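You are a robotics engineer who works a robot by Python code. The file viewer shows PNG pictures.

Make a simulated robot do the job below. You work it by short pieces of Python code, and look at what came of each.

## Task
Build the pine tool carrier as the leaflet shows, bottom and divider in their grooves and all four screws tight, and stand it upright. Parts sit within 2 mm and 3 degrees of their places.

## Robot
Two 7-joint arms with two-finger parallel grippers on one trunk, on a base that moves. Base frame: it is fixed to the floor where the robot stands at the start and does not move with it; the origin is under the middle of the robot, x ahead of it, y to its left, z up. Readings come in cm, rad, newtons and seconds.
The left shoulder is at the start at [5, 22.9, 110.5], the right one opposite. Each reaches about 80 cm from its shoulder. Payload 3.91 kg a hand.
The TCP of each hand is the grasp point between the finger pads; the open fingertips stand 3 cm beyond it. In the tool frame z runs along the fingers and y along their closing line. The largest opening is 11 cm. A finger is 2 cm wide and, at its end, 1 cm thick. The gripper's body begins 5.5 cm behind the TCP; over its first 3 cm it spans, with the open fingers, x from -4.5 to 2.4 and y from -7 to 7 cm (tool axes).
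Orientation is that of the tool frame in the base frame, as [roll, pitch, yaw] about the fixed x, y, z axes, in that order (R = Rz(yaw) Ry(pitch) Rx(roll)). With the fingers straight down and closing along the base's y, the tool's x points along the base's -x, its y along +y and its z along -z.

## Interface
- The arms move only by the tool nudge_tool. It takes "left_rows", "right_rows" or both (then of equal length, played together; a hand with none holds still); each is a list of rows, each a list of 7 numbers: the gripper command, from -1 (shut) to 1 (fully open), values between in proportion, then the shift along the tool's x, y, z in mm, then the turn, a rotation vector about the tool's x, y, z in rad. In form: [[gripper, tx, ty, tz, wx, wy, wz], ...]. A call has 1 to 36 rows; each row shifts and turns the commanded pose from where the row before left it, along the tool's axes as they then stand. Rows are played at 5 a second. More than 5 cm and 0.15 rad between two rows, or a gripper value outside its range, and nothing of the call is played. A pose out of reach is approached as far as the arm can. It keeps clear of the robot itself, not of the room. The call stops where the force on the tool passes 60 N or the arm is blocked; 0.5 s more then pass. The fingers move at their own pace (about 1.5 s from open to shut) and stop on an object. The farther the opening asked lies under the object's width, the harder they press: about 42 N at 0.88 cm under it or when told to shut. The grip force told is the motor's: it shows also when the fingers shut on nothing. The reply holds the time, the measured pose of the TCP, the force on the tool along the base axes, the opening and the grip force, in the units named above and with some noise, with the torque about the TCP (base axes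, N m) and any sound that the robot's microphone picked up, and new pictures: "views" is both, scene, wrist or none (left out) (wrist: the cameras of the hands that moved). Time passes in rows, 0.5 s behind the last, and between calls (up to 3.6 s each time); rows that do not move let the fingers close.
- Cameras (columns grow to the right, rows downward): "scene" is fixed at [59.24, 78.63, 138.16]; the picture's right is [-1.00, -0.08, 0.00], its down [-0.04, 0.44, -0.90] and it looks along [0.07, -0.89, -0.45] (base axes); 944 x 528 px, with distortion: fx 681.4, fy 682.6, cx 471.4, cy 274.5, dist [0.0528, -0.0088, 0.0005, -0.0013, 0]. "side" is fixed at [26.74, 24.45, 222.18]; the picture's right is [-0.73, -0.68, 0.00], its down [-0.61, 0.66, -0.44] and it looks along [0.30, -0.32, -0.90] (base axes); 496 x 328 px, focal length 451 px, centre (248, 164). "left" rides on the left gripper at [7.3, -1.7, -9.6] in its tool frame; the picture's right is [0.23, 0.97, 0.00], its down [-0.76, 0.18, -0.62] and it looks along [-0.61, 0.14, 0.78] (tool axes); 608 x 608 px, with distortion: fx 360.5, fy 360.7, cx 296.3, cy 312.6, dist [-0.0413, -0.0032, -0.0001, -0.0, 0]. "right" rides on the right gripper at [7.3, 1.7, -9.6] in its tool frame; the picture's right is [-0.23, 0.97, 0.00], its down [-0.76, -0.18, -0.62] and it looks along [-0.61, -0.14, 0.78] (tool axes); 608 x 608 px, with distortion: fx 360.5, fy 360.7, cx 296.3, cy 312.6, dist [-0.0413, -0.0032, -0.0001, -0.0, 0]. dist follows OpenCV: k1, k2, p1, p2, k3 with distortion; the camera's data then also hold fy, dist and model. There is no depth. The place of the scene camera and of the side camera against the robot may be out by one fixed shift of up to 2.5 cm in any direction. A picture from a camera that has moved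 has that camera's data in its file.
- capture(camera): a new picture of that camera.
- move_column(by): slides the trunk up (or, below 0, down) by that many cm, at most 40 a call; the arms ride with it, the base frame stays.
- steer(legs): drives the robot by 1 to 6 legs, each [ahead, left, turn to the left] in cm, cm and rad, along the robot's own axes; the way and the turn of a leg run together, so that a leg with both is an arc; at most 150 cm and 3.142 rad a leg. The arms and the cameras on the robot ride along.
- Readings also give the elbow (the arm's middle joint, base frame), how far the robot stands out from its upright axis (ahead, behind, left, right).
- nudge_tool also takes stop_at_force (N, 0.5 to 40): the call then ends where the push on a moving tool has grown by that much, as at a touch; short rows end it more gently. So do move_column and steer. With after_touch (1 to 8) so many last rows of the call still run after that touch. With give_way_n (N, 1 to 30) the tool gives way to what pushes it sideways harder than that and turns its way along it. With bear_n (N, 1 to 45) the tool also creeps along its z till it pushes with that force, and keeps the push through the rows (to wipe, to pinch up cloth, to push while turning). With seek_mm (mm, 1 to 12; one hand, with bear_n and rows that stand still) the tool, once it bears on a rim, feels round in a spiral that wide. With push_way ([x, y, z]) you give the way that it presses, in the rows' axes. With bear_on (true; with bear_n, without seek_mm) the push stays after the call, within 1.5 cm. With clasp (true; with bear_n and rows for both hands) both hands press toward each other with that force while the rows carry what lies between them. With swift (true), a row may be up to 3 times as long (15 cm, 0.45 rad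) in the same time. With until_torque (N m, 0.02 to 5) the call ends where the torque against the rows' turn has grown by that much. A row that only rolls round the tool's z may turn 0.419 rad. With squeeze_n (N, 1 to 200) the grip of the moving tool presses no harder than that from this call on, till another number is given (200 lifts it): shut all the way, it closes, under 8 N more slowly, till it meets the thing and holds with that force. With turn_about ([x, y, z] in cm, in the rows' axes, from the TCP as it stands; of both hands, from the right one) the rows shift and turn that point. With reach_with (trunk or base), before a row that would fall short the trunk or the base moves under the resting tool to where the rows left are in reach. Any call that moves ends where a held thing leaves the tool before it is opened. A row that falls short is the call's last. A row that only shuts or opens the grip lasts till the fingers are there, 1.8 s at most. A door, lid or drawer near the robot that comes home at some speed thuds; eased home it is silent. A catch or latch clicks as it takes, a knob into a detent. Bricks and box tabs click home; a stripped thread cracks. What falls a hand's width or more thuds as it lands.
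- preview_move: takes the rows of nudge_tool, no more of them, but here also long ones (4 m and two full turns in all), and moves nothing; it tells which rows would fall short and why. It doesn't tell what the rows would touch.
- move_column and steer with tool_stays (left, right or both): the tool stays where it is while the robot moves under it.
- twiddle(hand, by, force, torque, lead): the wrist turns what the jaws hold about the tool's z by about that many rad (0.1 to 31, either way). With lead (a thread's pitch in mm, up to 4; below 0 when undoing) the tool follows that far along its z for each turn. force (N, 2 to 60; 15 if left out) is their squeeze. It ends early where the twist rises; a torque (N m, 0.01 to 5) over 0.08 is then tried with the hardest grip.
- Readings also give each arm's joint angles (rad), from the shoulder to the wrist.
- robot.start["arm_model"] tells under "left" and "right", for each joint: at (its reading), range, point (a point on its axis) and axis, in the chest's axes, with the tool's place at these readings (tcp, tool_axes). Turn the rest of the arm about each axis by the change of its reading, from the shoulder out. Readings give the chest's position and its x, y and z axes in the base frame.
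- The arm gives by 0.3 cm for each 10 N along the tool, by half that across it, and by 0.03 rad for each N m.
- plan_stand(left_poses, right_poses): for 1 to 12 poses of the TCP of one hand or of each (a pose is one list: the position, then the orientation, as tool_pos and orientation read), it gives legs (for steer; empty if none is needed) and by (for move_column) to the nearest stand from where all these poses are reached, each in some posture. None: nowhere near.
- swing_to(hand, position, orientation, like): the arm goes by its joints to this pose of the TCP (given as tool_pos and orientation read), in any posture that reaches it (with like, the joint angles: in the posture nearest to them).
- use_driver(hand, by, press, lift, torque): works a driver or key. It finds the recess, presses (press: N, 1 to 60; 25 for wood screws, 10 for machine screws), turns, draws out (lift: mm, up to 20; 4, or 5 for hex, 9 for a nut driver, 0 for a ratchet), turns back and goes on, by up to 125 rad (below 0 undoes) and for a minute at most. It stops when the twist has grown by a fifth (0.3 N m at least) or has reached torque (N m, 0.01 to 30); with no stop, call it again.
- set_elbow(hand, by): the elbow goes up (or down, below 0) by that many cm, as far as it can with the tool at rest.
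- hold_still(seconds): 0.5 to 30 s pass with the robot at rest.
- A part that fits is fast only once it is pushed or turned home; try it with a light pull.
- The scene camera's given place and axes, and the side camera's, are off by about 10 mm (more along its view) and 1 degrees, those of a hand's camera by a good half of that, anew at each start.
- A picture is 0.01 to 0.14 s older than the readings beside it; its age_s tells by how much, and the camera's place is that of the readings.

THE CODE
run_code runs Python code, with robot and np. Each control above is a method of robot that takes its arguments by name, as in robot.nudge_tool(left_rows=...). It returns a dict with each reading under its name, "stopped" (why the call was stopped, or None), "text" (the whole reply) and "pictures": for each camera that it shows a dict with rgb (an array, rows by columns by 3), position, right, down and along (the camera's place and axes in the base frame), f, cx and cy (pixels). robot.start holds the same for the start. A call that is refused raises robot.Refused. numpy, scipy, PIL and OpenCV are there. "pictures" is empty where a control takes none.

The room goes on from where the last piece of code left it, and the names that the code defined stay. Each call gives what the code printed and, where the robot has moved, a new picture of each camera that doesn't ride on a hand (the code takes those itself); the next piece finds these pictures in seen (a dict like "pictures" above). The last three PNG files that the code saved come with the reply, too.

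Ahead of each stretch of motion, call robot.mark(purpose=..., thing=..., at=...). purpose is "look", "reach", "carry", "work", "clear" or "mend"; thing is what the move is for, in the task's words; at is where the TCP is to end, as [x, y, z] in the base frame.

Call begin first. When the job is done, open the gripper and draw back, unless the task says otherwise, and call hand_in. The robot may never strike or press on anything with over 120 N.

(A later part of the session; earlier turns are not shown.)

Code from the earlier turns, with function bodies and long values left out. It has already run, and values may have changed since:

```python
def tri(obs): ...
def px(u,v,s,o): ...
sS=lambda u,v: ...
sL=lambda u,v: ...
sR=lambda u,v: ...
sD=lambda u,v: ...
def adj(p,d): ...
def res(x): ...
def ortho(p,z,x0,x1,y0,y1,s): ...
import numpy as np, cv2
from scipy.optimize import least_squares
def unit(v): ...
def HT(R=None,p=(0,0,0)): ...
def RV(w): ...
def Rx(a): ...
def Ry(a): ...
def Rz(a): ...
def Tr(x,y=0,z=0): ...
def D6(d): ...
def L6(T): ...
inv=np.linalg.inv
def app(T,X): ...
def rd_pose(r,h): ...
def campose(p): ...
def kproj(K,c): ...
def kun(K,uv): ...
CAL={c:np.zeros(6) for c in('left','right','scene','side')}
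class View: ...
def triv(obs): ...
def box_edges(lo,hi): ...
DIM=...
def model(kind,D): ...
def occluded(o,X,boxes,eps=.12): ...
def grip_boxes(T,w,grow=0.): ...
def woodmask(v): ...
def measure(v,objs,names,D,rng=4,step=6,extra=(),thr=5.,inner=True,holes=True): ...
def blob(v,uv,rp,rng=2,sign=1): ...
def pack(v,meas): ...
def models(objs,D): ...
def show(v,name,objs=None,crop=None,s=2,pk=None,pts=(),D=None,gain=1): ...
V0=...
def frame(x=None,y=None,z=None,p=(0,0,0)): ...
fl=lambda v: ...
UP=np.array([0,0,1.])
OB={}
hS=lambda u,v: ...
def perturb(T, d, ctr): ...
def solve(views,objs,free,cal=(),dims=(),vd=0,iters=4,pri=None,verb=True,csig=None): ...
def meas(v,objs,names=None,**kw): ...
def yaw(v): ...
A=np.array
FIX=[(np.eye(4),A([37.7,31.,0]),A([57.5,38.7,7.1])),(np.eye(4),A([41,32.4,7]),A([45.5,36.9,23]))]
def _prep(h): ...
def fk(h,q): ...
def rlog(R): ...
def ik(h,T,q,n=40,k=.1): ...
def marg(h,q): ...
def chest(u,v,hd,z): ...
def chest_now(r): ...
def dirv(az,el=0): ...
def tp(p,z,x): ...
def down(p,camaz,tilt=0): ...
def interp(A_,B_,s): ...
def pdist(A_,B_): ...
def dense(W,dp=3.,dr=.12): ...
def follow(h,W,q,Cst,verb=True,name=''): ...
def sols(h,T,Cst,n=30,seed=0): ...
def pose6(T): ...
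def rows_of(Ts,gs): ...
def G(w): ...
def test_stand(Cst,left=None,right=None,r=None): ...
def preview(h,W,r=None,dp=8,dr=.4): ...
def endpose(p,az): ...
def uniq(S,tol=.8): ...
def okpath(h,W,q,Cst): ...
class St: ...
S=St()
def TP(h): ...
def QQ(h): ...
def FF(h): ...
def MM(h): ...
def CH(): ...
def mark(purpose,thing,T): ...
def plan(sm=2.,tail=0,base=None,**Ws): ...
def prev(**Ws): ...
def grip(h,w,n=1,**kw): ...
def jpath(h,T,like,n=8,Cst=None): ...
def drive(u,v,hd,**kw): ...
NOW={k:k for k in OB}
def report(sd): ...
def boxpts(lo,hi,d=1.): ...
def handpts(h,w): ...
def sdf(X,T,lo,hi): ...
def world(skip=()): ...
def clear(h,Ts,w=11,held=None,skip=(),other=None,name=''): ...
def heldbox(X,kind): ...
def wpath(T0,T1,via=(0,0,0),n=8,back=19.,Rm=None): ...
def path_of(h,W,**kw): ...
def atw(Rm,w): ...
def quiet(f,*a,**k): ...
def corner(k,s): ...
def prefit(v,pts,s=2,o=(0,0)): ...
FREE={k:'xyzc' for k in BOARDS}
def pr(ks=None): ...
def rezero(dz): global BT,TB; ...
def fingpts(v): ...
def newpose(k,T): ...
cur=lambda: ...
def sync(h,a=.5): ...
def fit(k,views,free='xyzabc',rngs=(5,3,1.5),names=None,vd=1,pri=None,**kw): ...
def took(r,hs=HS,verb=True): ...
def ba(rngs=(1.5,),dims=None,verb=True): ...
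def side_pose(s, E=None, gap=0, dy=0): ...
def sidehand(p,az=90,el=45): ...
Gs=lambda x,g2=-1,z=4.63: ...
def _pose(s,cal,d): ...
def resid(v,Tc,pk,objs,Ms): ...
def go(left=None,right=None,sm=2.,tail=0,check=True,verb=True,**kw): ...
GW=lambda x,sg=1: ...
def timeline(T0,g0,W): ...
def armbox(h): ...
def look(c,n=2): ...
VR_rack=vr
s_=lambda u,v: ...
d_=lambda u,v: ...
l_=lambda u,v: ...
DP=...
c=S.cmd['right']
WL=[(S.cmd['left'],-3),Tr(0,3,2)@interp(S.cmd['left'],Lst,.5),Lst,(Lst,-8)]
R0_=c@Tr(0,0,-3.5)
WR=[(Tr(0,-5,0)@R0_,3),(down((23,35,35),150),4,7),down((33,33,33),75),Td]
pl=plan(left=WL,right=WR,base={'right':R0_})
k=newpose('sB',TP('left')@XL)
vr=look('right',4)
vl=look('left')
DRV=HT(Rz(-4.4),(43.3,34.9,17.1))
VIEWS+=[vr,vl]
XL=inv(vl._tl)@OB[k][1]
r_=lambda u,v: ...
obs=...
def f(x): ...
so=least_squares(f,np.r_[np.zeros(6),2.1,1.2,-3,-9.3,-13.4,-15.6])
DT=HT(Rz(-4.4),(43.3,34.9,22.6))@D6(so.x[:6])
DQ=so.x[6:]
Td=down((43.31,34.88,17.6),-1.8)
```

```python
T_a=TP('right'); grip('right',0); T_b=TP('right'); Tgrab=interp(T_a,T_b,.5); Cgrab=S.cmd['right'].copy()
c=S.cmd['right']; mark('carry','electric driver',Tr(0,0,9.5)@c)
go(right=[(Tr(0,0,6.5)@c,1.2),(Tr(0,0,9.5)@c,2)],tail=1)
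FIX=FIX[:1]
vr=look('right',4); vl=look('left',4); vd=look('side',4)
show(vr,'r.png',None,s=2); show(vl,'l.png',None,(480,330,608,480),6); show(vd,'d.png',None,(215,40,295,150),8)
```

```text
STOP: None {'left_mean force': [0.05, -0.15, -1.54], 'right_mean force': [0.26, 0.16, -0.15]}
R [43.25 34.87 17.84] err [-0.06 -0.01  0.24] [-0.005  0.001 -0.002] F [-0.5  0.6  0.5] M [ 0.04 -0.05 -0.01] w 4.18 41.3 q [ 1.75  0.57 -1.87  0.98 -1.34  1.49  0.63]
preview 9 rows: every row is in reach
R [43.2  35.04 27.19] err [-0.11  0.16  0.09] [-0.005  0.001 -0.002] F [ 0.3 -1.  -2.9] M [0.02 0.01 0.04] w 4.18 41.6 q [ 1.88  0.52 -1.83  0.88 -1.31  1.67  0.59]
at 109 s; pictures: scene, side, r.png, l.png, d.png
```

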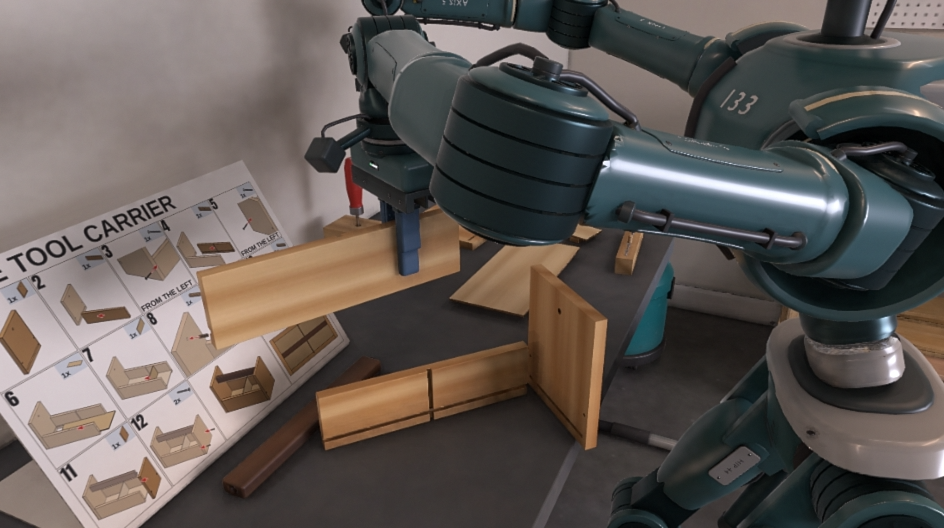

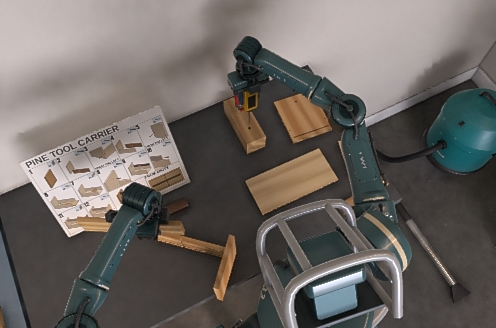

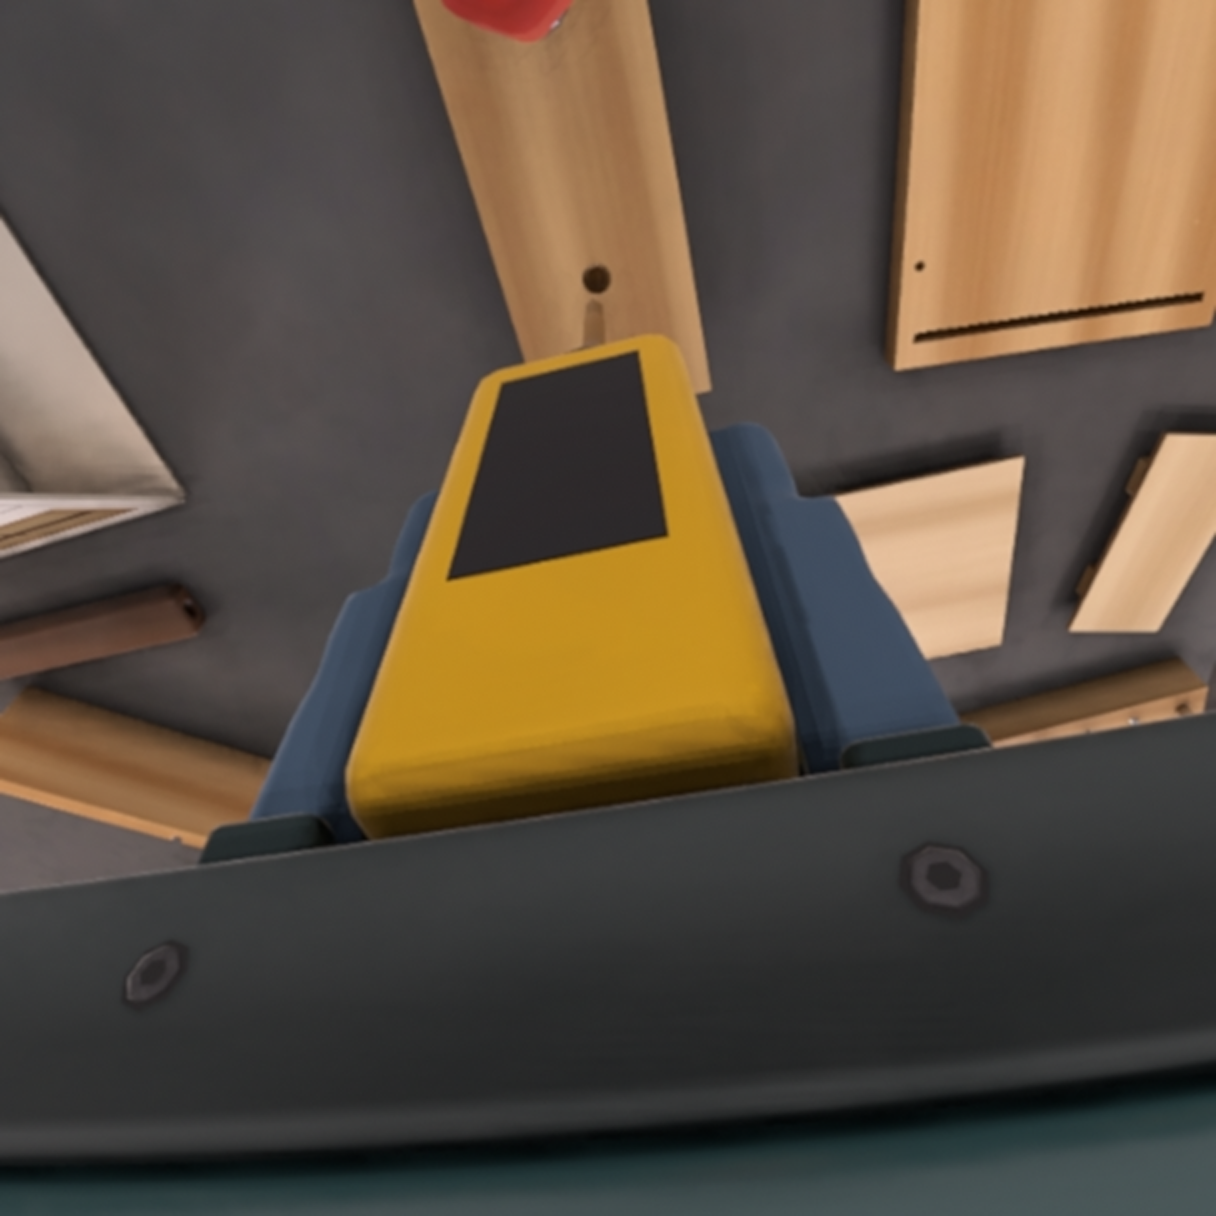

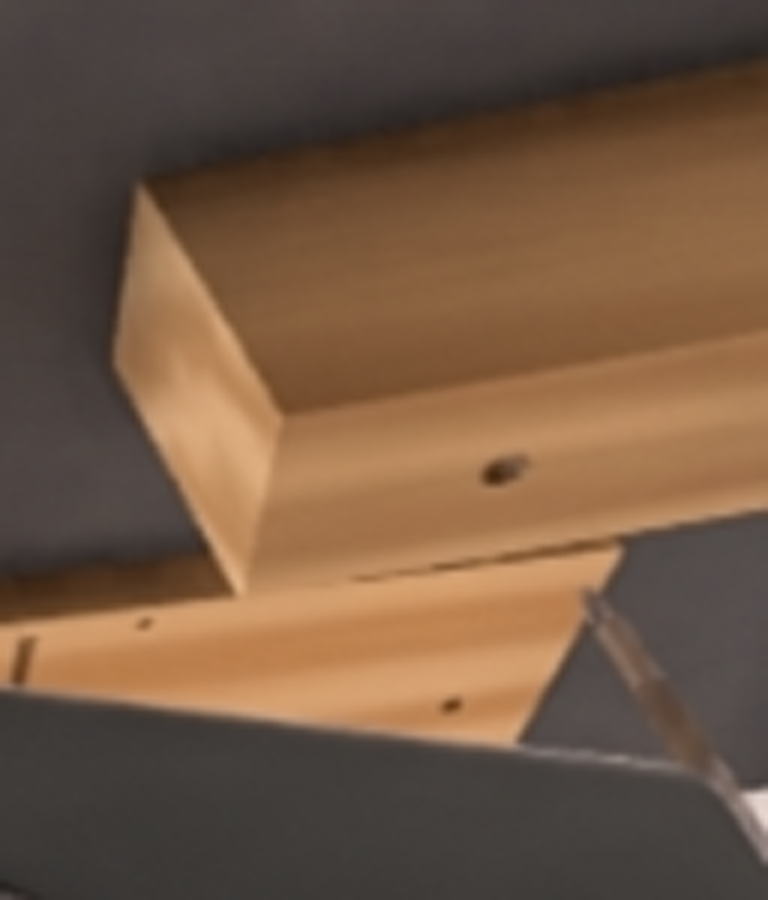

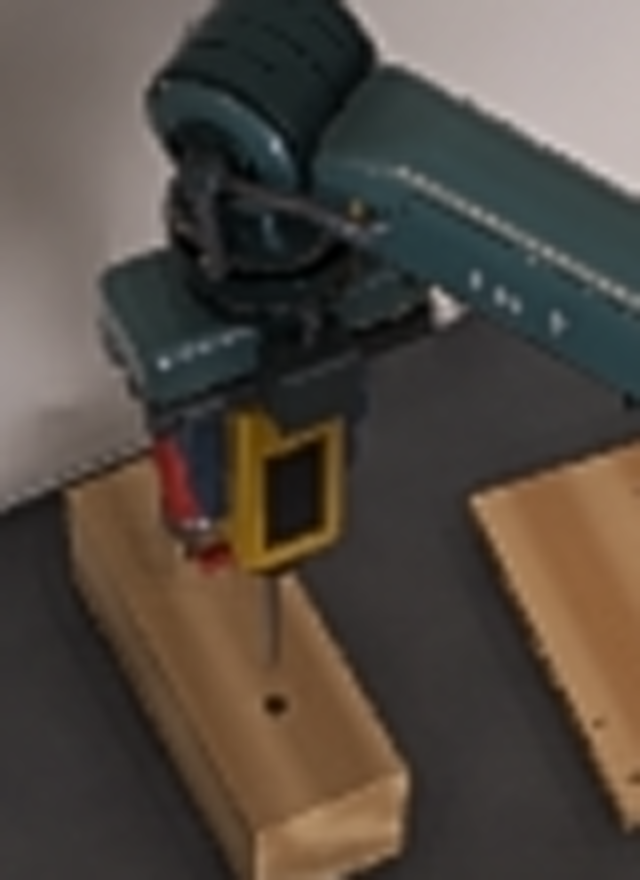

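```python
vl.d=VIEWS[-1].d*.6
tip,e=triv([(vr,px(596,298,2,(0,0))),(vl,px(584,588,6,(480,330))),(vd,px(272,672,8,(215,40)))]); print(tip,e,app(inv(vr.tool),tip))
print('hole',triv([(vr,px(596,279,2,(0,0))),(vl,px(504,468,6,(480,330))),(vd,px(276,705,8,(215,40)))]), vr.onh(px(596,279,2,(0,0)),7.))
# pad corners give the driver's pose in the hand
def drvfit(v,pp,X0):
    q=DQ; P=A([(q[0],q[1],q[2]),(q[0],-q[1],q[2]),(q[0],q[1],q[3]),(q[0],-q[1],q[3])])
    f=lambda x:np.r_[(v.proj(app(v.tool@D6(v.d)@X0@D6(x),P))-pp).ravel()/.3,x[:3]/A([.05,.03,.1]),x[3:]/A([.003,.01,.003])]
    so=least_squares(f,np.zeros(6)); print(so.x,np.round(so.fun[:8]*.3,1)); return X0@D6(so.x)
XD=drvfit(vr,A([px(*p,2,(0,0)) for p in((446,580),(668,535),(503,383),(638,351))]),inv(Tgrab)@DT); print(XD, inv(Tgrab)@DT)
show(vr,'r.png',None,(265,120,335,190),12)
show(VR_rack,'a.png',None,(0,0,210,165),6)
show(V0['R'],'b.png',None,(135,190,310,245),7)
```

```text
[43.252 34.888 10.157] [array([-0.4,  1.5]), array([-0.4, -0.9]), array([ 0.1, -0.4])] [ 0.078  0.075 17.034]
hole (array([43.261, 34.801,  7.153]), [array([0.4, 0.1]), array([-0.1, -0. ]), array([-0.1, -0. ])]) [[43.243 34.831  7.   ]]
[-0.022  0.003  0.205 -0.006 -0.002 -0.002] [ 0.3 -0.1 -0.1 -0.1 -0.7  0.3  0.4 -0.2]
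[[ 1.    -0.001 -0.003  0.005]
 [-0.001 -1.    -0.002  0.007]
 [-0.003  0.002 -1.    -4.992]
 [ 0.     0.     0.     1.   ]] [[ 1.    -0.002 -0.001  0.027]
 [-0.002 -1.     0.003  0.009]
 [-0.001 -0.003 -1.    -4.787]
 [ 0.     0.     0.     1.   ]]
at 109 s; pictures: r.png, a.png, b.png
```

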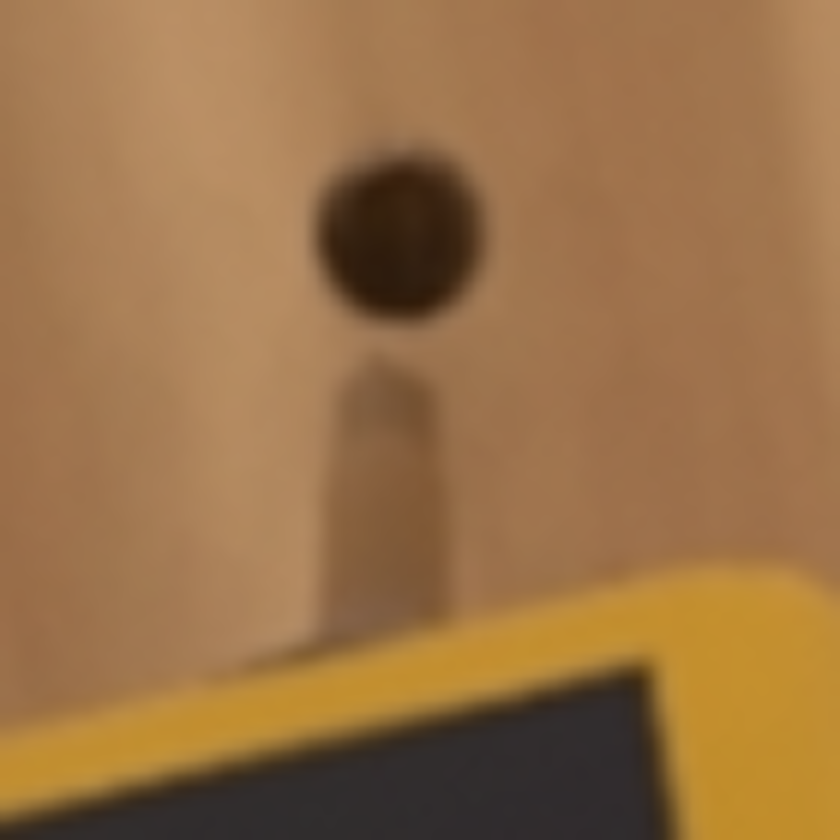

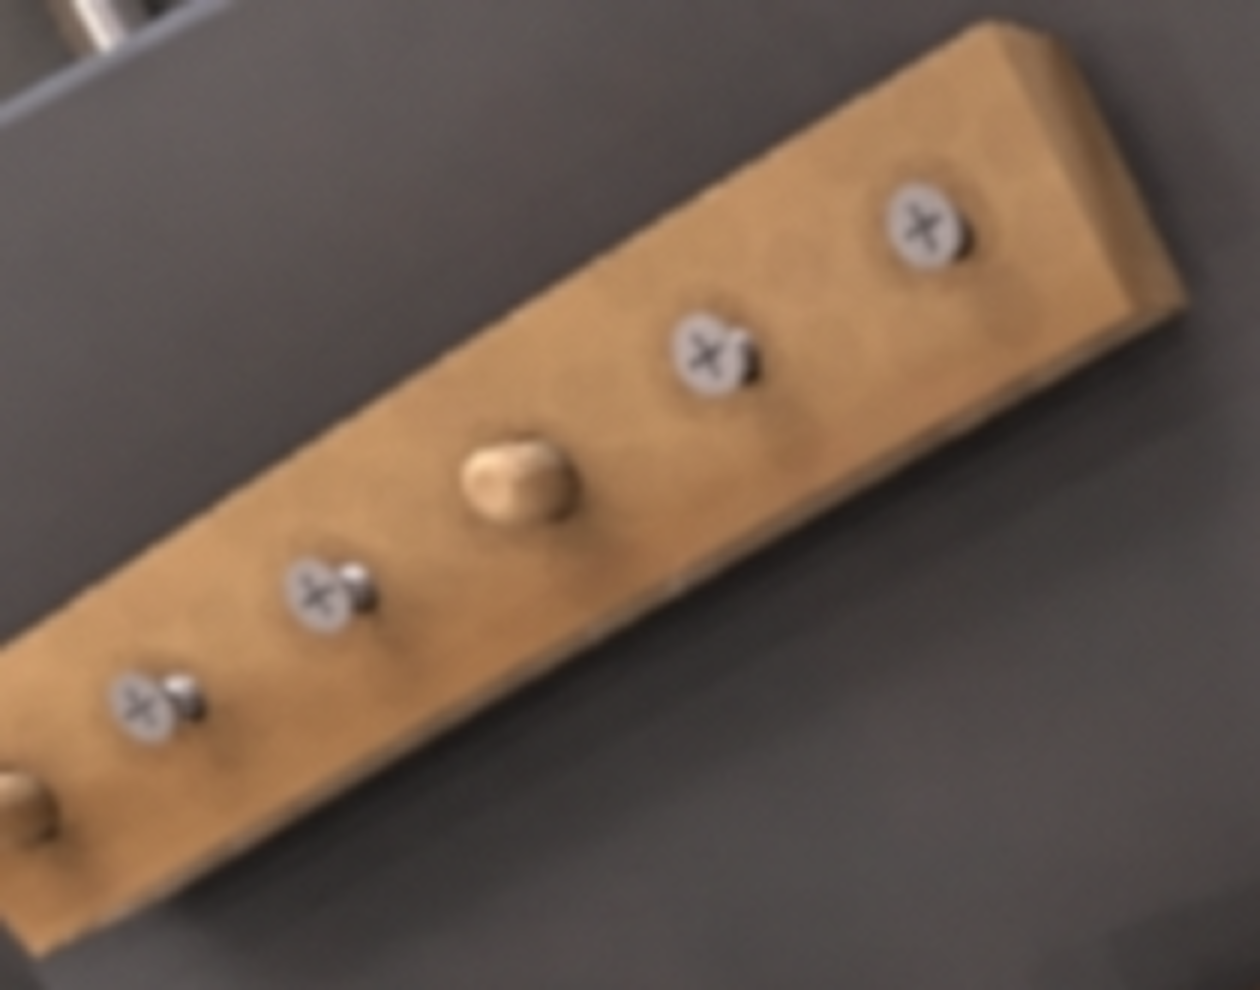

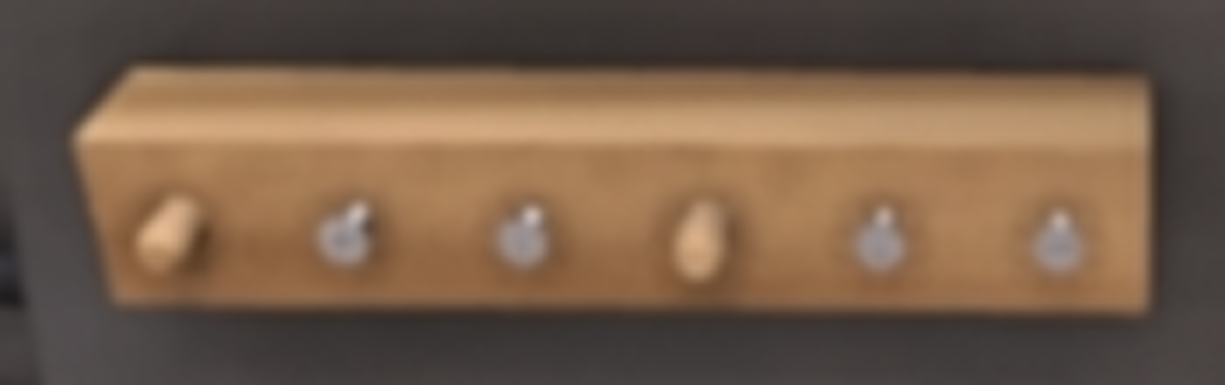

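```python
a_=lambda u,v:(VR_rack,px(u,v,6,(0,0))); b_=lambda u,v:(V0['R'],px(u,v,7,(135,190)))
RK=[]
for p,q in zip([(922,226),(707,353),(495,479),(317,594),(142,707)],[(1058,246),(879,244),(697,256),(522,241),(344,238)]):
    X,e=triv([a_(*p),b_(*q)]); print(X,e); RK.append(X)
print(triv([a_(990,18),b_(1149,150)]),triv([a_(1132,307),b_(1147,312)]),triv([a_(38,955),b_(115,303)]))
TIP=A([0.,0.02,17.05])
EA=OB[NOW['eA']][1].copy(); EA[2,3]=0; d=EA[:3,0]; y=EA[:3,1]
def screw_pose(E,s,back):  # bit tip 'back' cm before the outer face
    return tp(app(E,[-1.5-back,s*DIM['sy'],DIM['sh']]),E[:3,0],UP)@Tr(-TIP)
for zc in(117.3,122):
  for st3 in((-39,59,0),(-42,61,-4)):
    C3=chest(*st3,zc); print(st3,zc)
    for caz in(0,45):
        Tk=down(RK[0]+UP*.6,caz)@Tr(-TIP); q,_=ik('right',inv(C3)@Tk,[1.5,.9,-1.5,1.7,-1.5,1.6,.5])
        Ts=screw_pose(EA,1,6)
        W=[Tk,Tr(0,0,5)@Tk,tp((-6,33,22),dirv(48,-45),dirv(48,45)),Tr(0,0,3)@screw_pose(EA,1,10),Ts,screw_pose(EA,1,0),screw_pose(EA,-1,6),screw_pose(EA,-1,0)]
        follow('right',W,q,C3,name=str(caz))
    print(repr(test_stand(C3,None,[Ts,screw_pose(EA,1,0),screw_pose(EA,-1,6),screw_pose(EA,-1,0)],S.r)))
```

```text
[ 5.698 19.181  3.963] [array([ 0.1, -0.1]), array([-0.1,  0. ])]
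[ 6.003 16.208  3.966] [array([-0.,  0.]), array([ 0., -0.])]
[ 6.349 13.262  4.373] [array([-0.3,  0.5]), array([ 0.3, -0.2])]
[ 6.629 10.252  3.98 ] [array([ 0. , -0.1]), array([-0.,  0.])]
[6.944 7.248 3.936] [array([ 0.1, -0.3]), array([-0.1,  0.1])]
(array([ 4.159, 20.559,  3.162]), [array([-0.2,  0.3]), array([ 0.1, -0.1])]) (array([ 7.092, 20.873,  3.174]), [array([-0.1,  0.1]), array([ 0., -0.])]) (array([9.02 , 2.939, 3.057]), [array([-0.1,  0.2]), array([ 0.1, -0.1])])
(-39, 59, 0) 117.3
0 right err 0.294 jump 0.42 marg [1.   0.61 0.55 0.   0.79 0.24 1.93] q [ 0.5   1.14 -1.52  2.03 -1.93 -0.64 -0.47] elbow [-27.   9.  22.]
45 right err 0.294 jump 0.42 marg [1.01 0.6  0.55 0.   0.79 0.24 1.93] q [ 0.5   1.14 -1.52  2.03 -1.93 -0.64 -0.47] elbow [-27.   9.  22.]
'legs: []\nby: 0.0'
(-42, 61, -4) 117.3
0 right err 0.051 jump 0.38 marg [1.07 0.82 0.48 0.   0.72 0.27 2.07] q [ 0.69  1.08 -1.62  1.91 -2.02 -0.6  -0.26] elbow [-30.  11.  22.]
45 right err 0.051 jump 0.37 marg [1.08 0.82 0.48 0.   0.72 0.27 2.07] q [ 0.69  1.08 -1.62  1.91 -2.02 -0.6  -0.26] elbow [-30.  11.  22.]
'legs: []\nby: 0.0'
(-39, 59, 0) 122
0 right err 0.126 jump 1.15 marg [1.23 0.66 0.   0.   0.21 0.29 2.07] q [ 0.51  1.05 -1.61  1.86 -2.   -0.74 -0.4 ] elbow [-26.  10.  24.]
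45 right err 0.126 jump 1.15 marg [1.23 0.66 0.   0.   0.21 0.29 2.07] q [ 0.51  1.05 -1.61  1.86 -2.   -0.74 -0.4 ] elbow [-26.  10.  24.]
'legs: []\nby: 0.0'
(-42, 61, -4) 122
0 right err 0.000 jump 0.58 marg [1.24 0.9  0.42 0.07 0.69 0.32 2.16] q [ 0.68  0.98 -1.69  1.75 -2.07 -0.7  -0.23] elbow [-29.  12.  25.]
45 right err 0.000 jump 0.58 marg [1.25 0.9  0.42 0.07 0.69 0.32 2.16] q [ 0.68  0.98 -1.69  1.75 -2.07 -0.7  -0.23] elbow [-29.  12.  25.]
'legs: []\nby: 0.0'
at 109 s; pictures: scene, side
```

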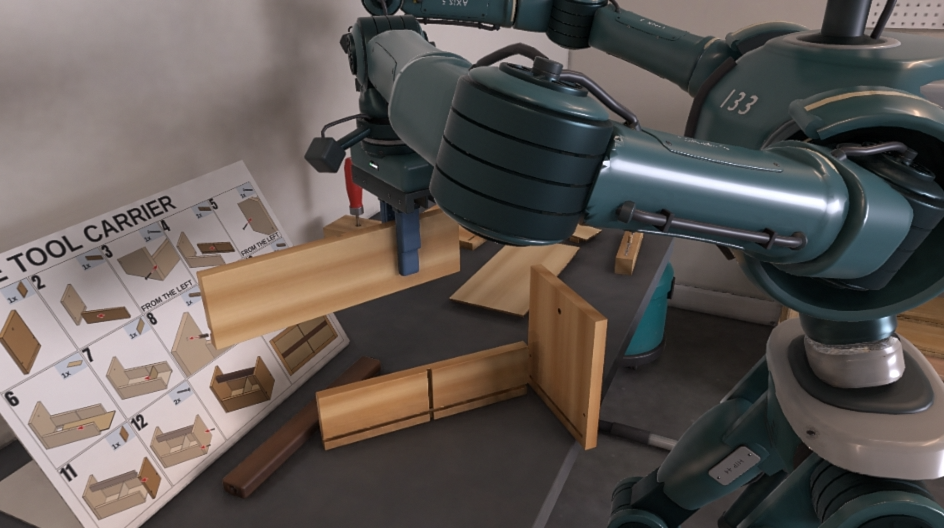

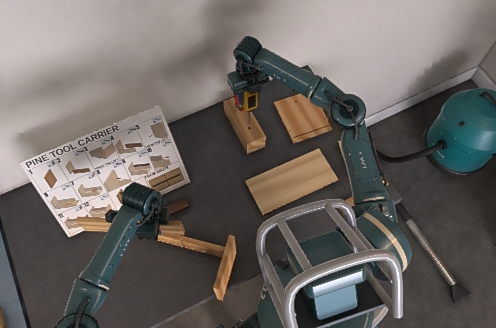

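```python
XDRV=(np.eye(4),A([-2.1,-2.1,-5.]),A([2.1,2.1,6.])); BIT=(np.eye(4),A([-.4,-.4,6.]),A([.4,.4,20.7]))
C3=chest(-42,60,-3,117.2); M3=CH()@inv(C3)
Tk=down(RK[0]+UP*.7,20)@Tr(-TIP); q,_=ik('right',inv(C3)@Tk,[1.5,.9,-1.5,1.7,-1.5,1.6,.5])
def to_level(E,s,T0):
    Ts=screw_pose(E,s,6.5); R=lambda el:tp((0,0,0),dirv(yaw(E[:3,0]),el),dirv(yaw(E[:3,0]),el+90)); w=app(Ts,[0,0,-19])
    return [atw(R(-55),(-6,15,42)),atw(R(-22),(-15,17,26)),atw(R(-5),w*.6+A([-22,20,0])*.4+UP*8),Ts]
W=[Tk,Tr(0,0,5)@Tk]+to_level(EA,1,Tk)
follow('right',W+[screw_pose(EA,1,0)],q,C3); clear('right',dense(W[1:]),4.2,BIT); clear('right',dense(W[1:]),4.2,XDRV)
Rw=M3@Tr(0,0,5)@Tk; print(Rw[:3,3])
WR=[Tr(-5,-3,1)@S.cmd['right'],Rw]
clear('right',path_of('right',WR),4.2,(np.eye(4),A([-.4,-.4,6.]),A([.4,.4,17.1])))
c0=CH(); tr=[chest(c0[0,3]*(1-s)-42*s,c0[1,3]*(1-s)+60*s,12.5*(1-s)-3*s,117.2)@inv(c0) for s in np.linspace(0,1,8)]
clear('left',[t@TP('left') for t in tr],1.5,heldbox(XL,'side'),skip=['sB']); clear('right',[t@Rw for t in tr],4.2,(np.eye(4),A([-.4,-.4,6.]),A([.4,.4,17.1])))
```

```text
right err 0.313 jump 2.28 marg [0.45 0.86 0.   0.16 1.35 0.26 0.  ] q [-0.46  0.57 -0.55  2.15 -0.75  0.2  -2.21] elbow [-49.  21.  10.]
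clear right  [('held', 'rack', 1.3, 1), ('held', 'eA', 2.9, 22), ('held', 'table', 5.5, 22)]
clear right  []
[34.99  23.341 26.644]
clear right  [('held', 'block', 2.9, 0)]
clear left  [('held', 'eA', 3.5, 7)]
clear right  [('held', 'rack', 4.9, 7)]
at 109 s; pictures: none, as the robot has not moved
```

```python
mark('carry','electric driver',Tk); go(right=WR)
drive(-42,60,-3)
Tk=down(RK[0]+UP*1.2,20)@Tr(-TIP)
mark('reach','first screw',Tk); go(right=[(Tr(0,0,1.5)@Tk,2),(Tk,.8)],tail=1)
vr=look('right',4); vs=look('scene',4)
show(vr,'r.png',None,(250,90,350,190),9,pts=[RK[0],RK[1],app(vr.tool,TIP)]); show(vs,'s.png',None,(590,190,680,290),9,pts=[RK[0],app(vr.tool,TIP)])
for name,W in dict(a=to_level(EA,1,Tk),b=wpath(Tr(0,0,5)@Tk,screw_pose(EA,1,6.5),(4,-12,-4),Rm=tp((0,0,0),dirv(48,-25),dirv(48,65)))).items():
    prev(right=[Tr(0,0,5)@Tk]+W+[screw_pose(EA,1,0)]); clear('right',path_of('right',[Tr(0,0,5)@Tk]+W)[3:],4.2,BIT)
```

```text
preview 9 rows: every row is in reach
R [34.98 23.25 26.8 ] err [-0.01 -0.09  0.16] [-0.007  0.     0.   ] F [-0.3  0.3 -3.2] M [0.01 0.01 0.02] w 4.18 41.4 q [ 2.    1.01 -1.84  1.44 -1.37  1.7   0.01]
L [ 3.35 73.52 25.94]  F [ 0.4  0.  -1.5] M [-0.08  0.02 -0.01] w 1.46 42.2 q [ 1.97  0.69 -1.75  1.78 -1.25  1.58  1.9 ]
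R [ 6.08 19.21 26.85]  F [ 0.5  0.9 -2.9] M [0.01 0.03 0.02] w 4.18 41.6 q [ 2.    1.01 -1.84  1.44 -1.37  1.7   0.01]
chest [-41.9   59.83  34.63] -2.77
preview 6 rows: every row is in reach
R [ 5.61 19.44 22.22] err [-0.08  0.25  0.01] [-0.005  0.001  0.002] F [ 0.2 -0.2 -3.8] M [0.01 0.01 0.01] w 4.18 41.8 q [ 1.92  1.05 -1.85  1.5  -1.41  1.61  0.03]
preview 22 rows: right hand would fall short: row 16, 17, 18, 19, 20, 21, 22 (row 16: joint 3, 7 at its end (1 is at the shoulder); short by 3.6 cm and 0.052 rad; another posture of the arm reaches the last pose; with reach_with the robot looks for a place from which the rows are in reach)
clear right  [('held', 'rack', 1.6, 0), ('held', 'eA', 2.9, 18), ('held', 'table', 5.5, 18)]
preview 22 rows: every row is in reach
clear right  [('held', 'table', -0.6, 4), ('held', 'bot', -0.2, 4), ('held', 'rack', 0.4, 0), ('held', 'eA', 2.9, 18), ('body', 'rack', 5.1, 10)]
at 116 s; pictures: scene, side, r.png, s.png
```

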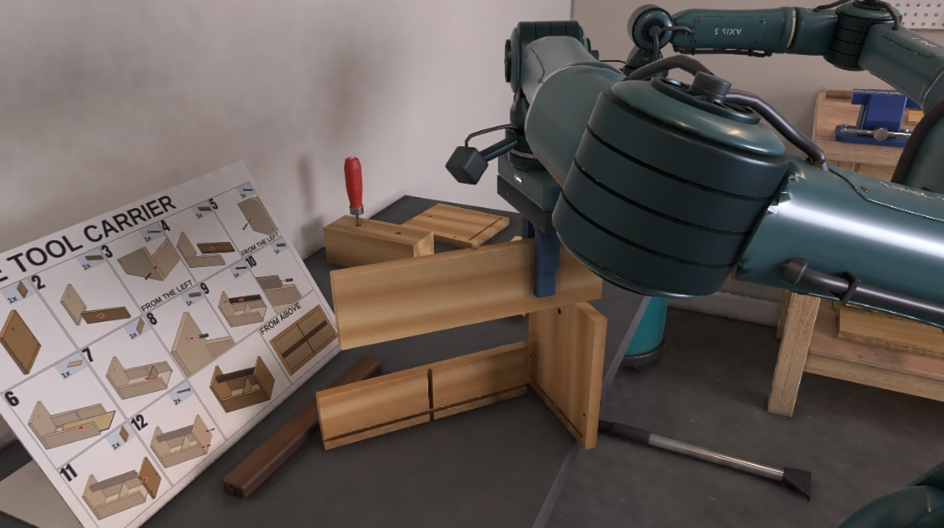

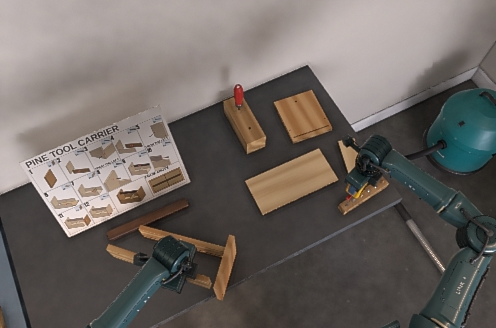

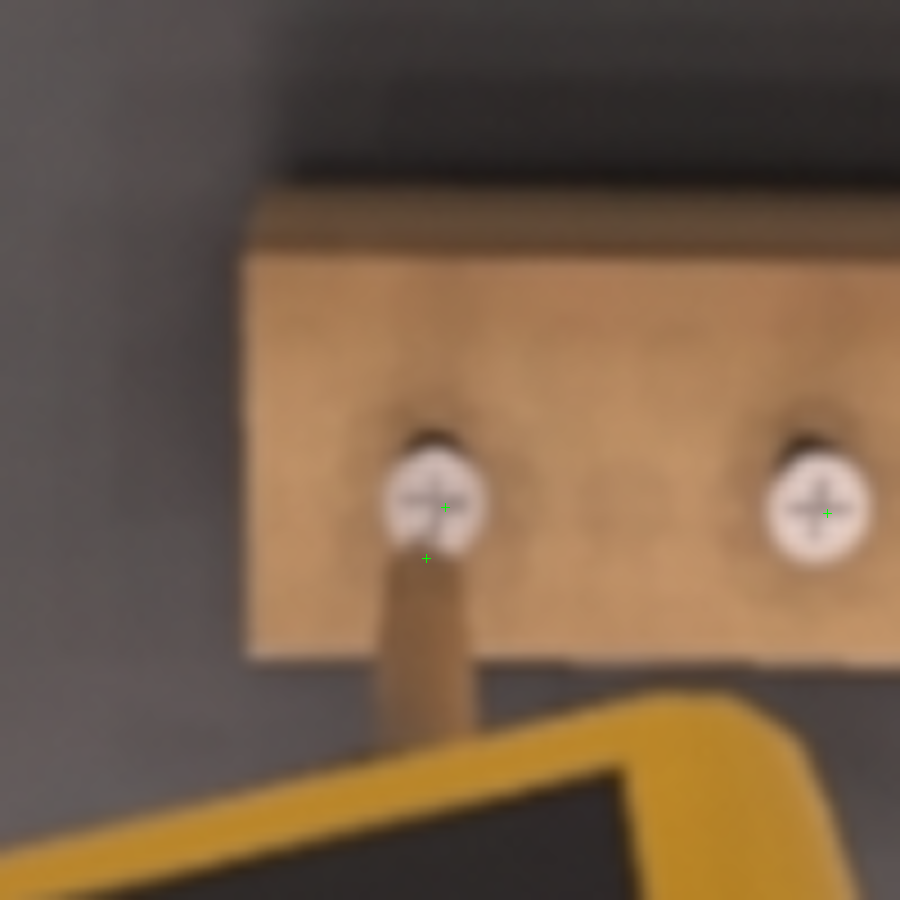

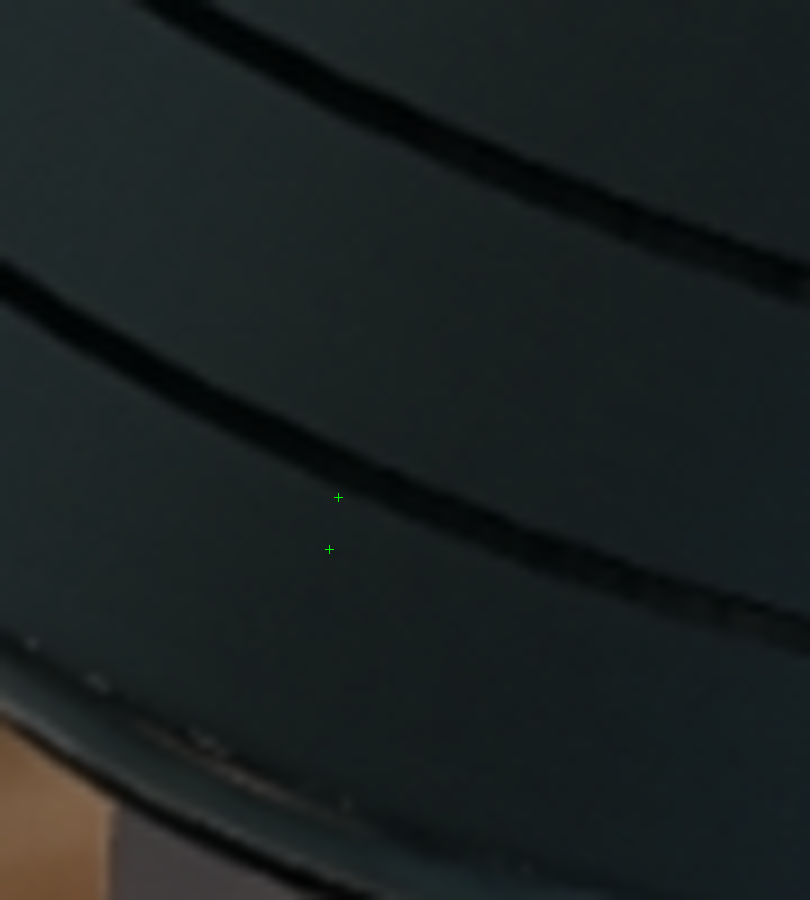

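```python
Hd=vr.onh(px(435,502,9,(250,90)),3.96)[0]; tipw=app(vr.tool,TIP); print(Hd,tipw,Hd-tipw)
dv=Hd-tipw+UP*.55
go(right=[(Tr(dv)@S.cmd['right'],.4)],tail=1,check=False)
vr=look('right',3); print(vr.onh(px(435,502,9,(250,90)),3.96), app(vr.tool,TIP))
show(vr,'r.png',None,(270,120,330,180),14,pts=[Hd,app(vr.tool,TIP)])
```

```text
[ 5.723 19.266  3.96 ] [ 5.598 19.335  5.17 ] [ 0.124 -0.069 -1.21 ]
R [ 5.75 19.34 21.58] err [-0.07  0.21  0.03] [-0.005  0.001  0.002] F [-0.3  0.1 -2.6] M [ 0.02 -0.02  0.01] w 4.18 41.7 q [ 1.9   1.05 -1.86  1.5  -1.41  1.59  0.03]
[[ 6.009 19.181  3.96 ]] [ 5.735 19.226  4.53 ]
at 117 s; pictures: scene, side, r.png
```

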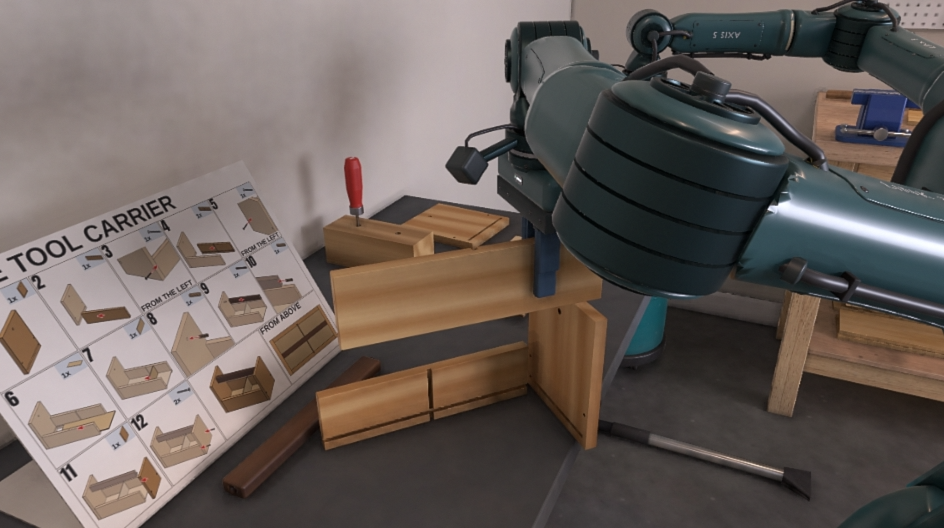

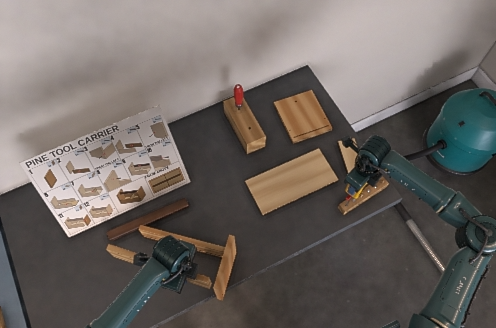

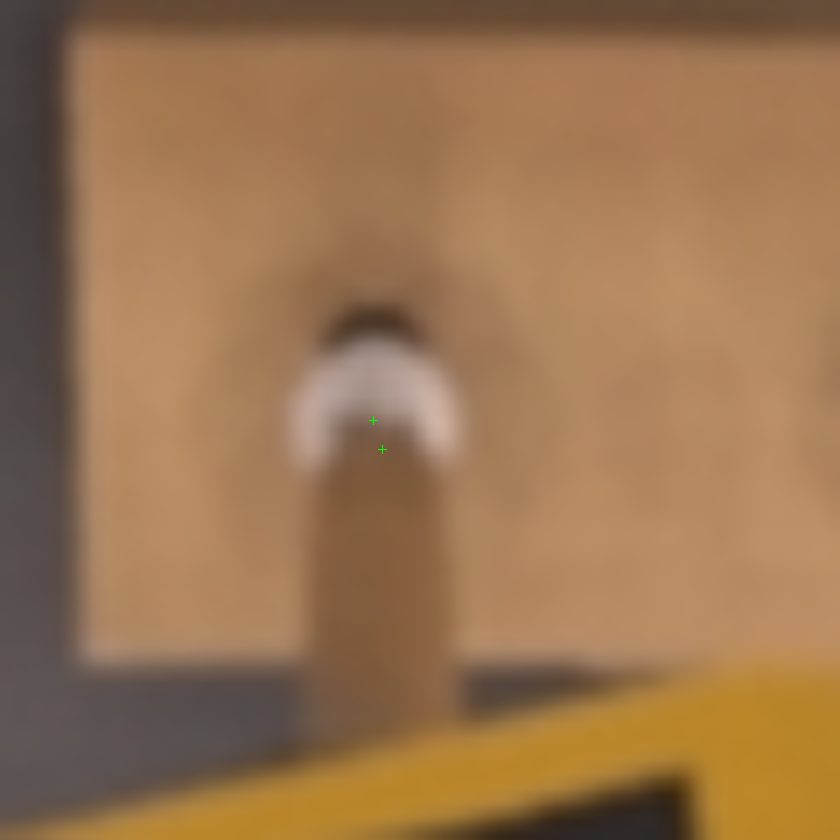

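```python
mark('work','first screw',Tr(0,0,1.4)@TP('right')); Tb=TP('right')
r=took(robot.use_driver(hand='right',by=1.0,press=6,lift=20)); print(r['text'][-600:]); print(L6(inv(Tb)@TP('right')))
vr=look('right',3); vd=look('side',3)
show(vr,'r.png',None,(260,100,340,180),11,pts=[app(vr.tool,TIP)])
```

```text
STOP: None {'left_mean force': [-0.08, 0.02, -1.44], 'right_mean force': [-0.01, 0.09, -3.34], 'turned': 0.0}
L [ 3.35 73.54 25.92]  F [ 0.2  0.1 -1.3] M [-0.08  0.08 -0.01] w 1.46 41.6 q [ 1.97  0.69 -1.75  1.78 -1.25  1.58  1.9 ]
R [ 5.98 19.24 22.79] err [0.16 0.11 1.24] [-0.004  0.005 -1.153] F [ 0.8 -0.4 -1.7] M [-0.02  0.02  0.01] w 4.18 42.2 q [ 1.9   1.04 -1.81  1.47 -1.41  1.64  1.17]
ght_tool_pos: [40.11, -33.96, 104.83]
right_orientation: [3.137, 0.004, -1.158]
right_force: [0.6, -0.6, -1.7]
right_mean force: [-0.01, 0.09, -3.34]
right_wrist_torque: [-0.01, 0.03, 0.01]
right_width: 4.18
right_gripper_force: 42.2
right_joint angles: [1.899, 1.038, -1.813, 1.471, -1.407, 1.635, 1.173]
right_elbow: [10.21, -32.51, 121.82]
trunk travel left (down, up): [-38.7, 11.6]
robot x, y, heading: [9.18, 20.56, -0.405]
stands out: [56.1, 29.5, 47.6, 54.9]
chest position: [9.3, 20.74, 116.67]
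chest axes: [[0.92, -0.392, -0.0004], [0.392, 0.92, 0.0002], [0.0003, -0.0003, 1.0]]
turned: 0.0
[ 0.177  0.175 -1.21   0.004 -0.006  1.155]
at 157 s; pictures: scene, side, r.png
```

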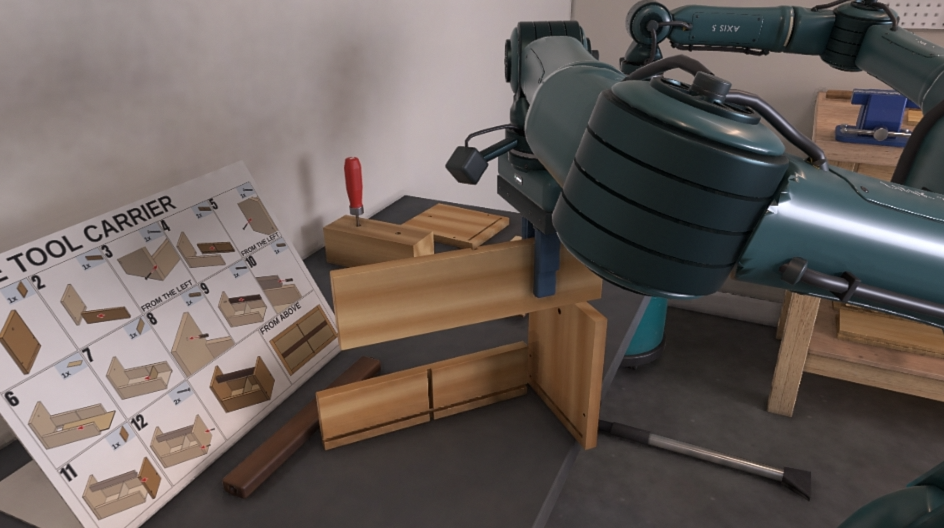

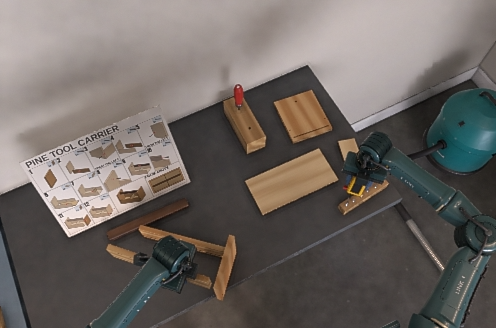

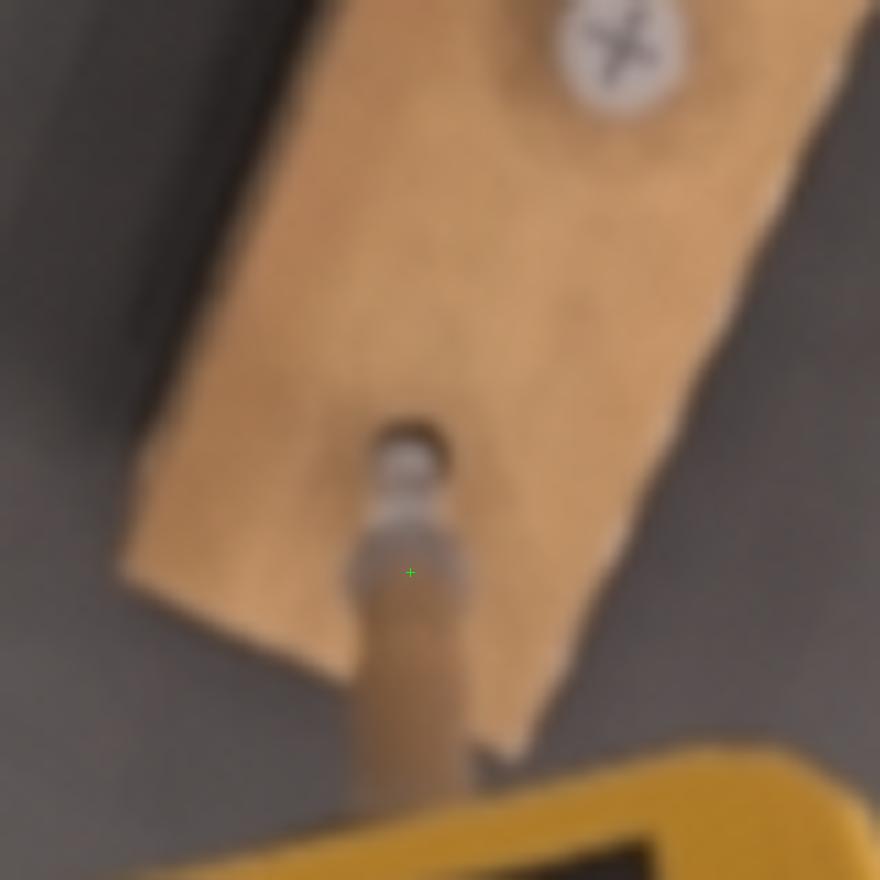

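```python
S.cmd['right']=TP('right'); c=S.cmd['right']
mark('carry','first screw',Tr(0,0,4)@c); go(right=[(Tr(0,0,2)@c,.6),(Tr(0,0,4.5)@c,1.5)],tail=1)
vr=look('right',4); vd=look('side',3); vl=look('left',4)
show(vr,'r.png',None,(260,100,340,180),11,pts=[app(vr.tool,TIP),app(vr.tool,TIP+[0,0,3.3])])
def mindist(h,Ts,w,held,skip=()):
    B=world(skip); f,b=handpts(h,w); P=np.vstack([f[::3],b[::2]]+[app(x[0],boxpts(x[1],x[2])) for x in held])
    X=np.vstack([app(T,P) for T in Ts]); return min((sdf(X,*bx).min(),k) for k,bx in B.items())
def level_paths(E,s,T0,n=40,seed=0,back=7.5):
    rg=np.random.default_rng(seed); Ts=screw_pose(E,s,back); az=yaw(E[:3,0]); out=[]
    for i in range(n):
        el=rg.uniform(-30,-8); a2=az+rg.uniform(-15,25); Rm=tp((0,0,0),dirv(a2,el),dirv(a2,el+90))@HT(Rz(rg.uniform(-25,25)))
        via=(rg.uniform(-2,8),rg.uniform(-14,-4),rg.uniform(-4,6)); W=wpath(T0,Ts,via,Rm=Rm)
        L=path_of('right',W); dmin=mindist('right',L[3:],4.2,[BIT,XDRV],skip=['sB'])
        if dmin[0]>2.5: out.append((len(L),dmin,W,via,el,a2))
    return sorted(out,key=lambda o:o[0])
for o in level_paths(EA,1,S.cmd['right'])[:6]:
    ok,txt=quiet(prev,right=o[2]+[screw_pose(EA,1,0)]); print(o[0],o[1],np.round(o[3],1),round(o[4]),round(o[5]),txt[:130].strip())
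    if ok: Wlev=o[2]; break
```

```text
preview 7 rows: every row is in reach
R [ 6.01 19.38 27.56] err [0.03 0.14 0.27] [0. 0. 0.] F [ 0.5 -0.2 -4.4] M [ 0.01 -0.01  0.  ] w 4.18 41.6 q [ 1.96  1.01 -1.77  1.42 -1.38  1.74  1.16]
24 (np.float64(2.8047395751571664), 'rack') [-1.3 -9.   3.4] -17 57 preview 25 rows: right hand would fall short: row 19, 20, 21, 22, 23, 24, 25 (row 19: joint 3, 7 at its end (1 is at the shoulder)
25 (np.float64(2.93865378993216), 'bot') [-0.2 -5.4  1.4] -11 34 preview 26 rows: right hand would fall short: row 15 (row 15: joint 5 at its end (1 is at the shoulder); short by 2.3 cm and 0.07
25 (np.float64(2.5441570993757354), 'bot') [ -1.4 -10.2   0.3] -9 38 preview 26 rows: right hand would fall short: row 19, 20, 21, 22, 23, 24, 25, 26 (row 19: joint 3, 7 at its end (1 is at the shoul
25 (np.float64(3.3673269135546557), 'bot') [  3.7 -13.9   3.7] -18 37 preview 26 rows: right hand would fall short: row 19, 20, 21, 22, 23, 24, 25, 26 (row 19: joint 3, 7 at its end (1 is at the shoul
26 (np.float64(3.82198629190504), 'eA') [ 3.  -8.7  3.9] -9 51 preview 27 rows: right hand would fall short: row 20 (row 20: joint 7 at its end (1 is at the shoulder); short by 2.2 cm and 0.017
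26 (np.float64(2.8037893193665986), 'rack') [  1.1 -11.3   4.6] -19 72 preview 27 rows: right hand would fall short: row 21, 22, 23, 24, 25, 26, 27 (row 21: joint 3, 7 at its end (1 is at the shoulder)
at 159 s; pictures: scene, side, r.png
```

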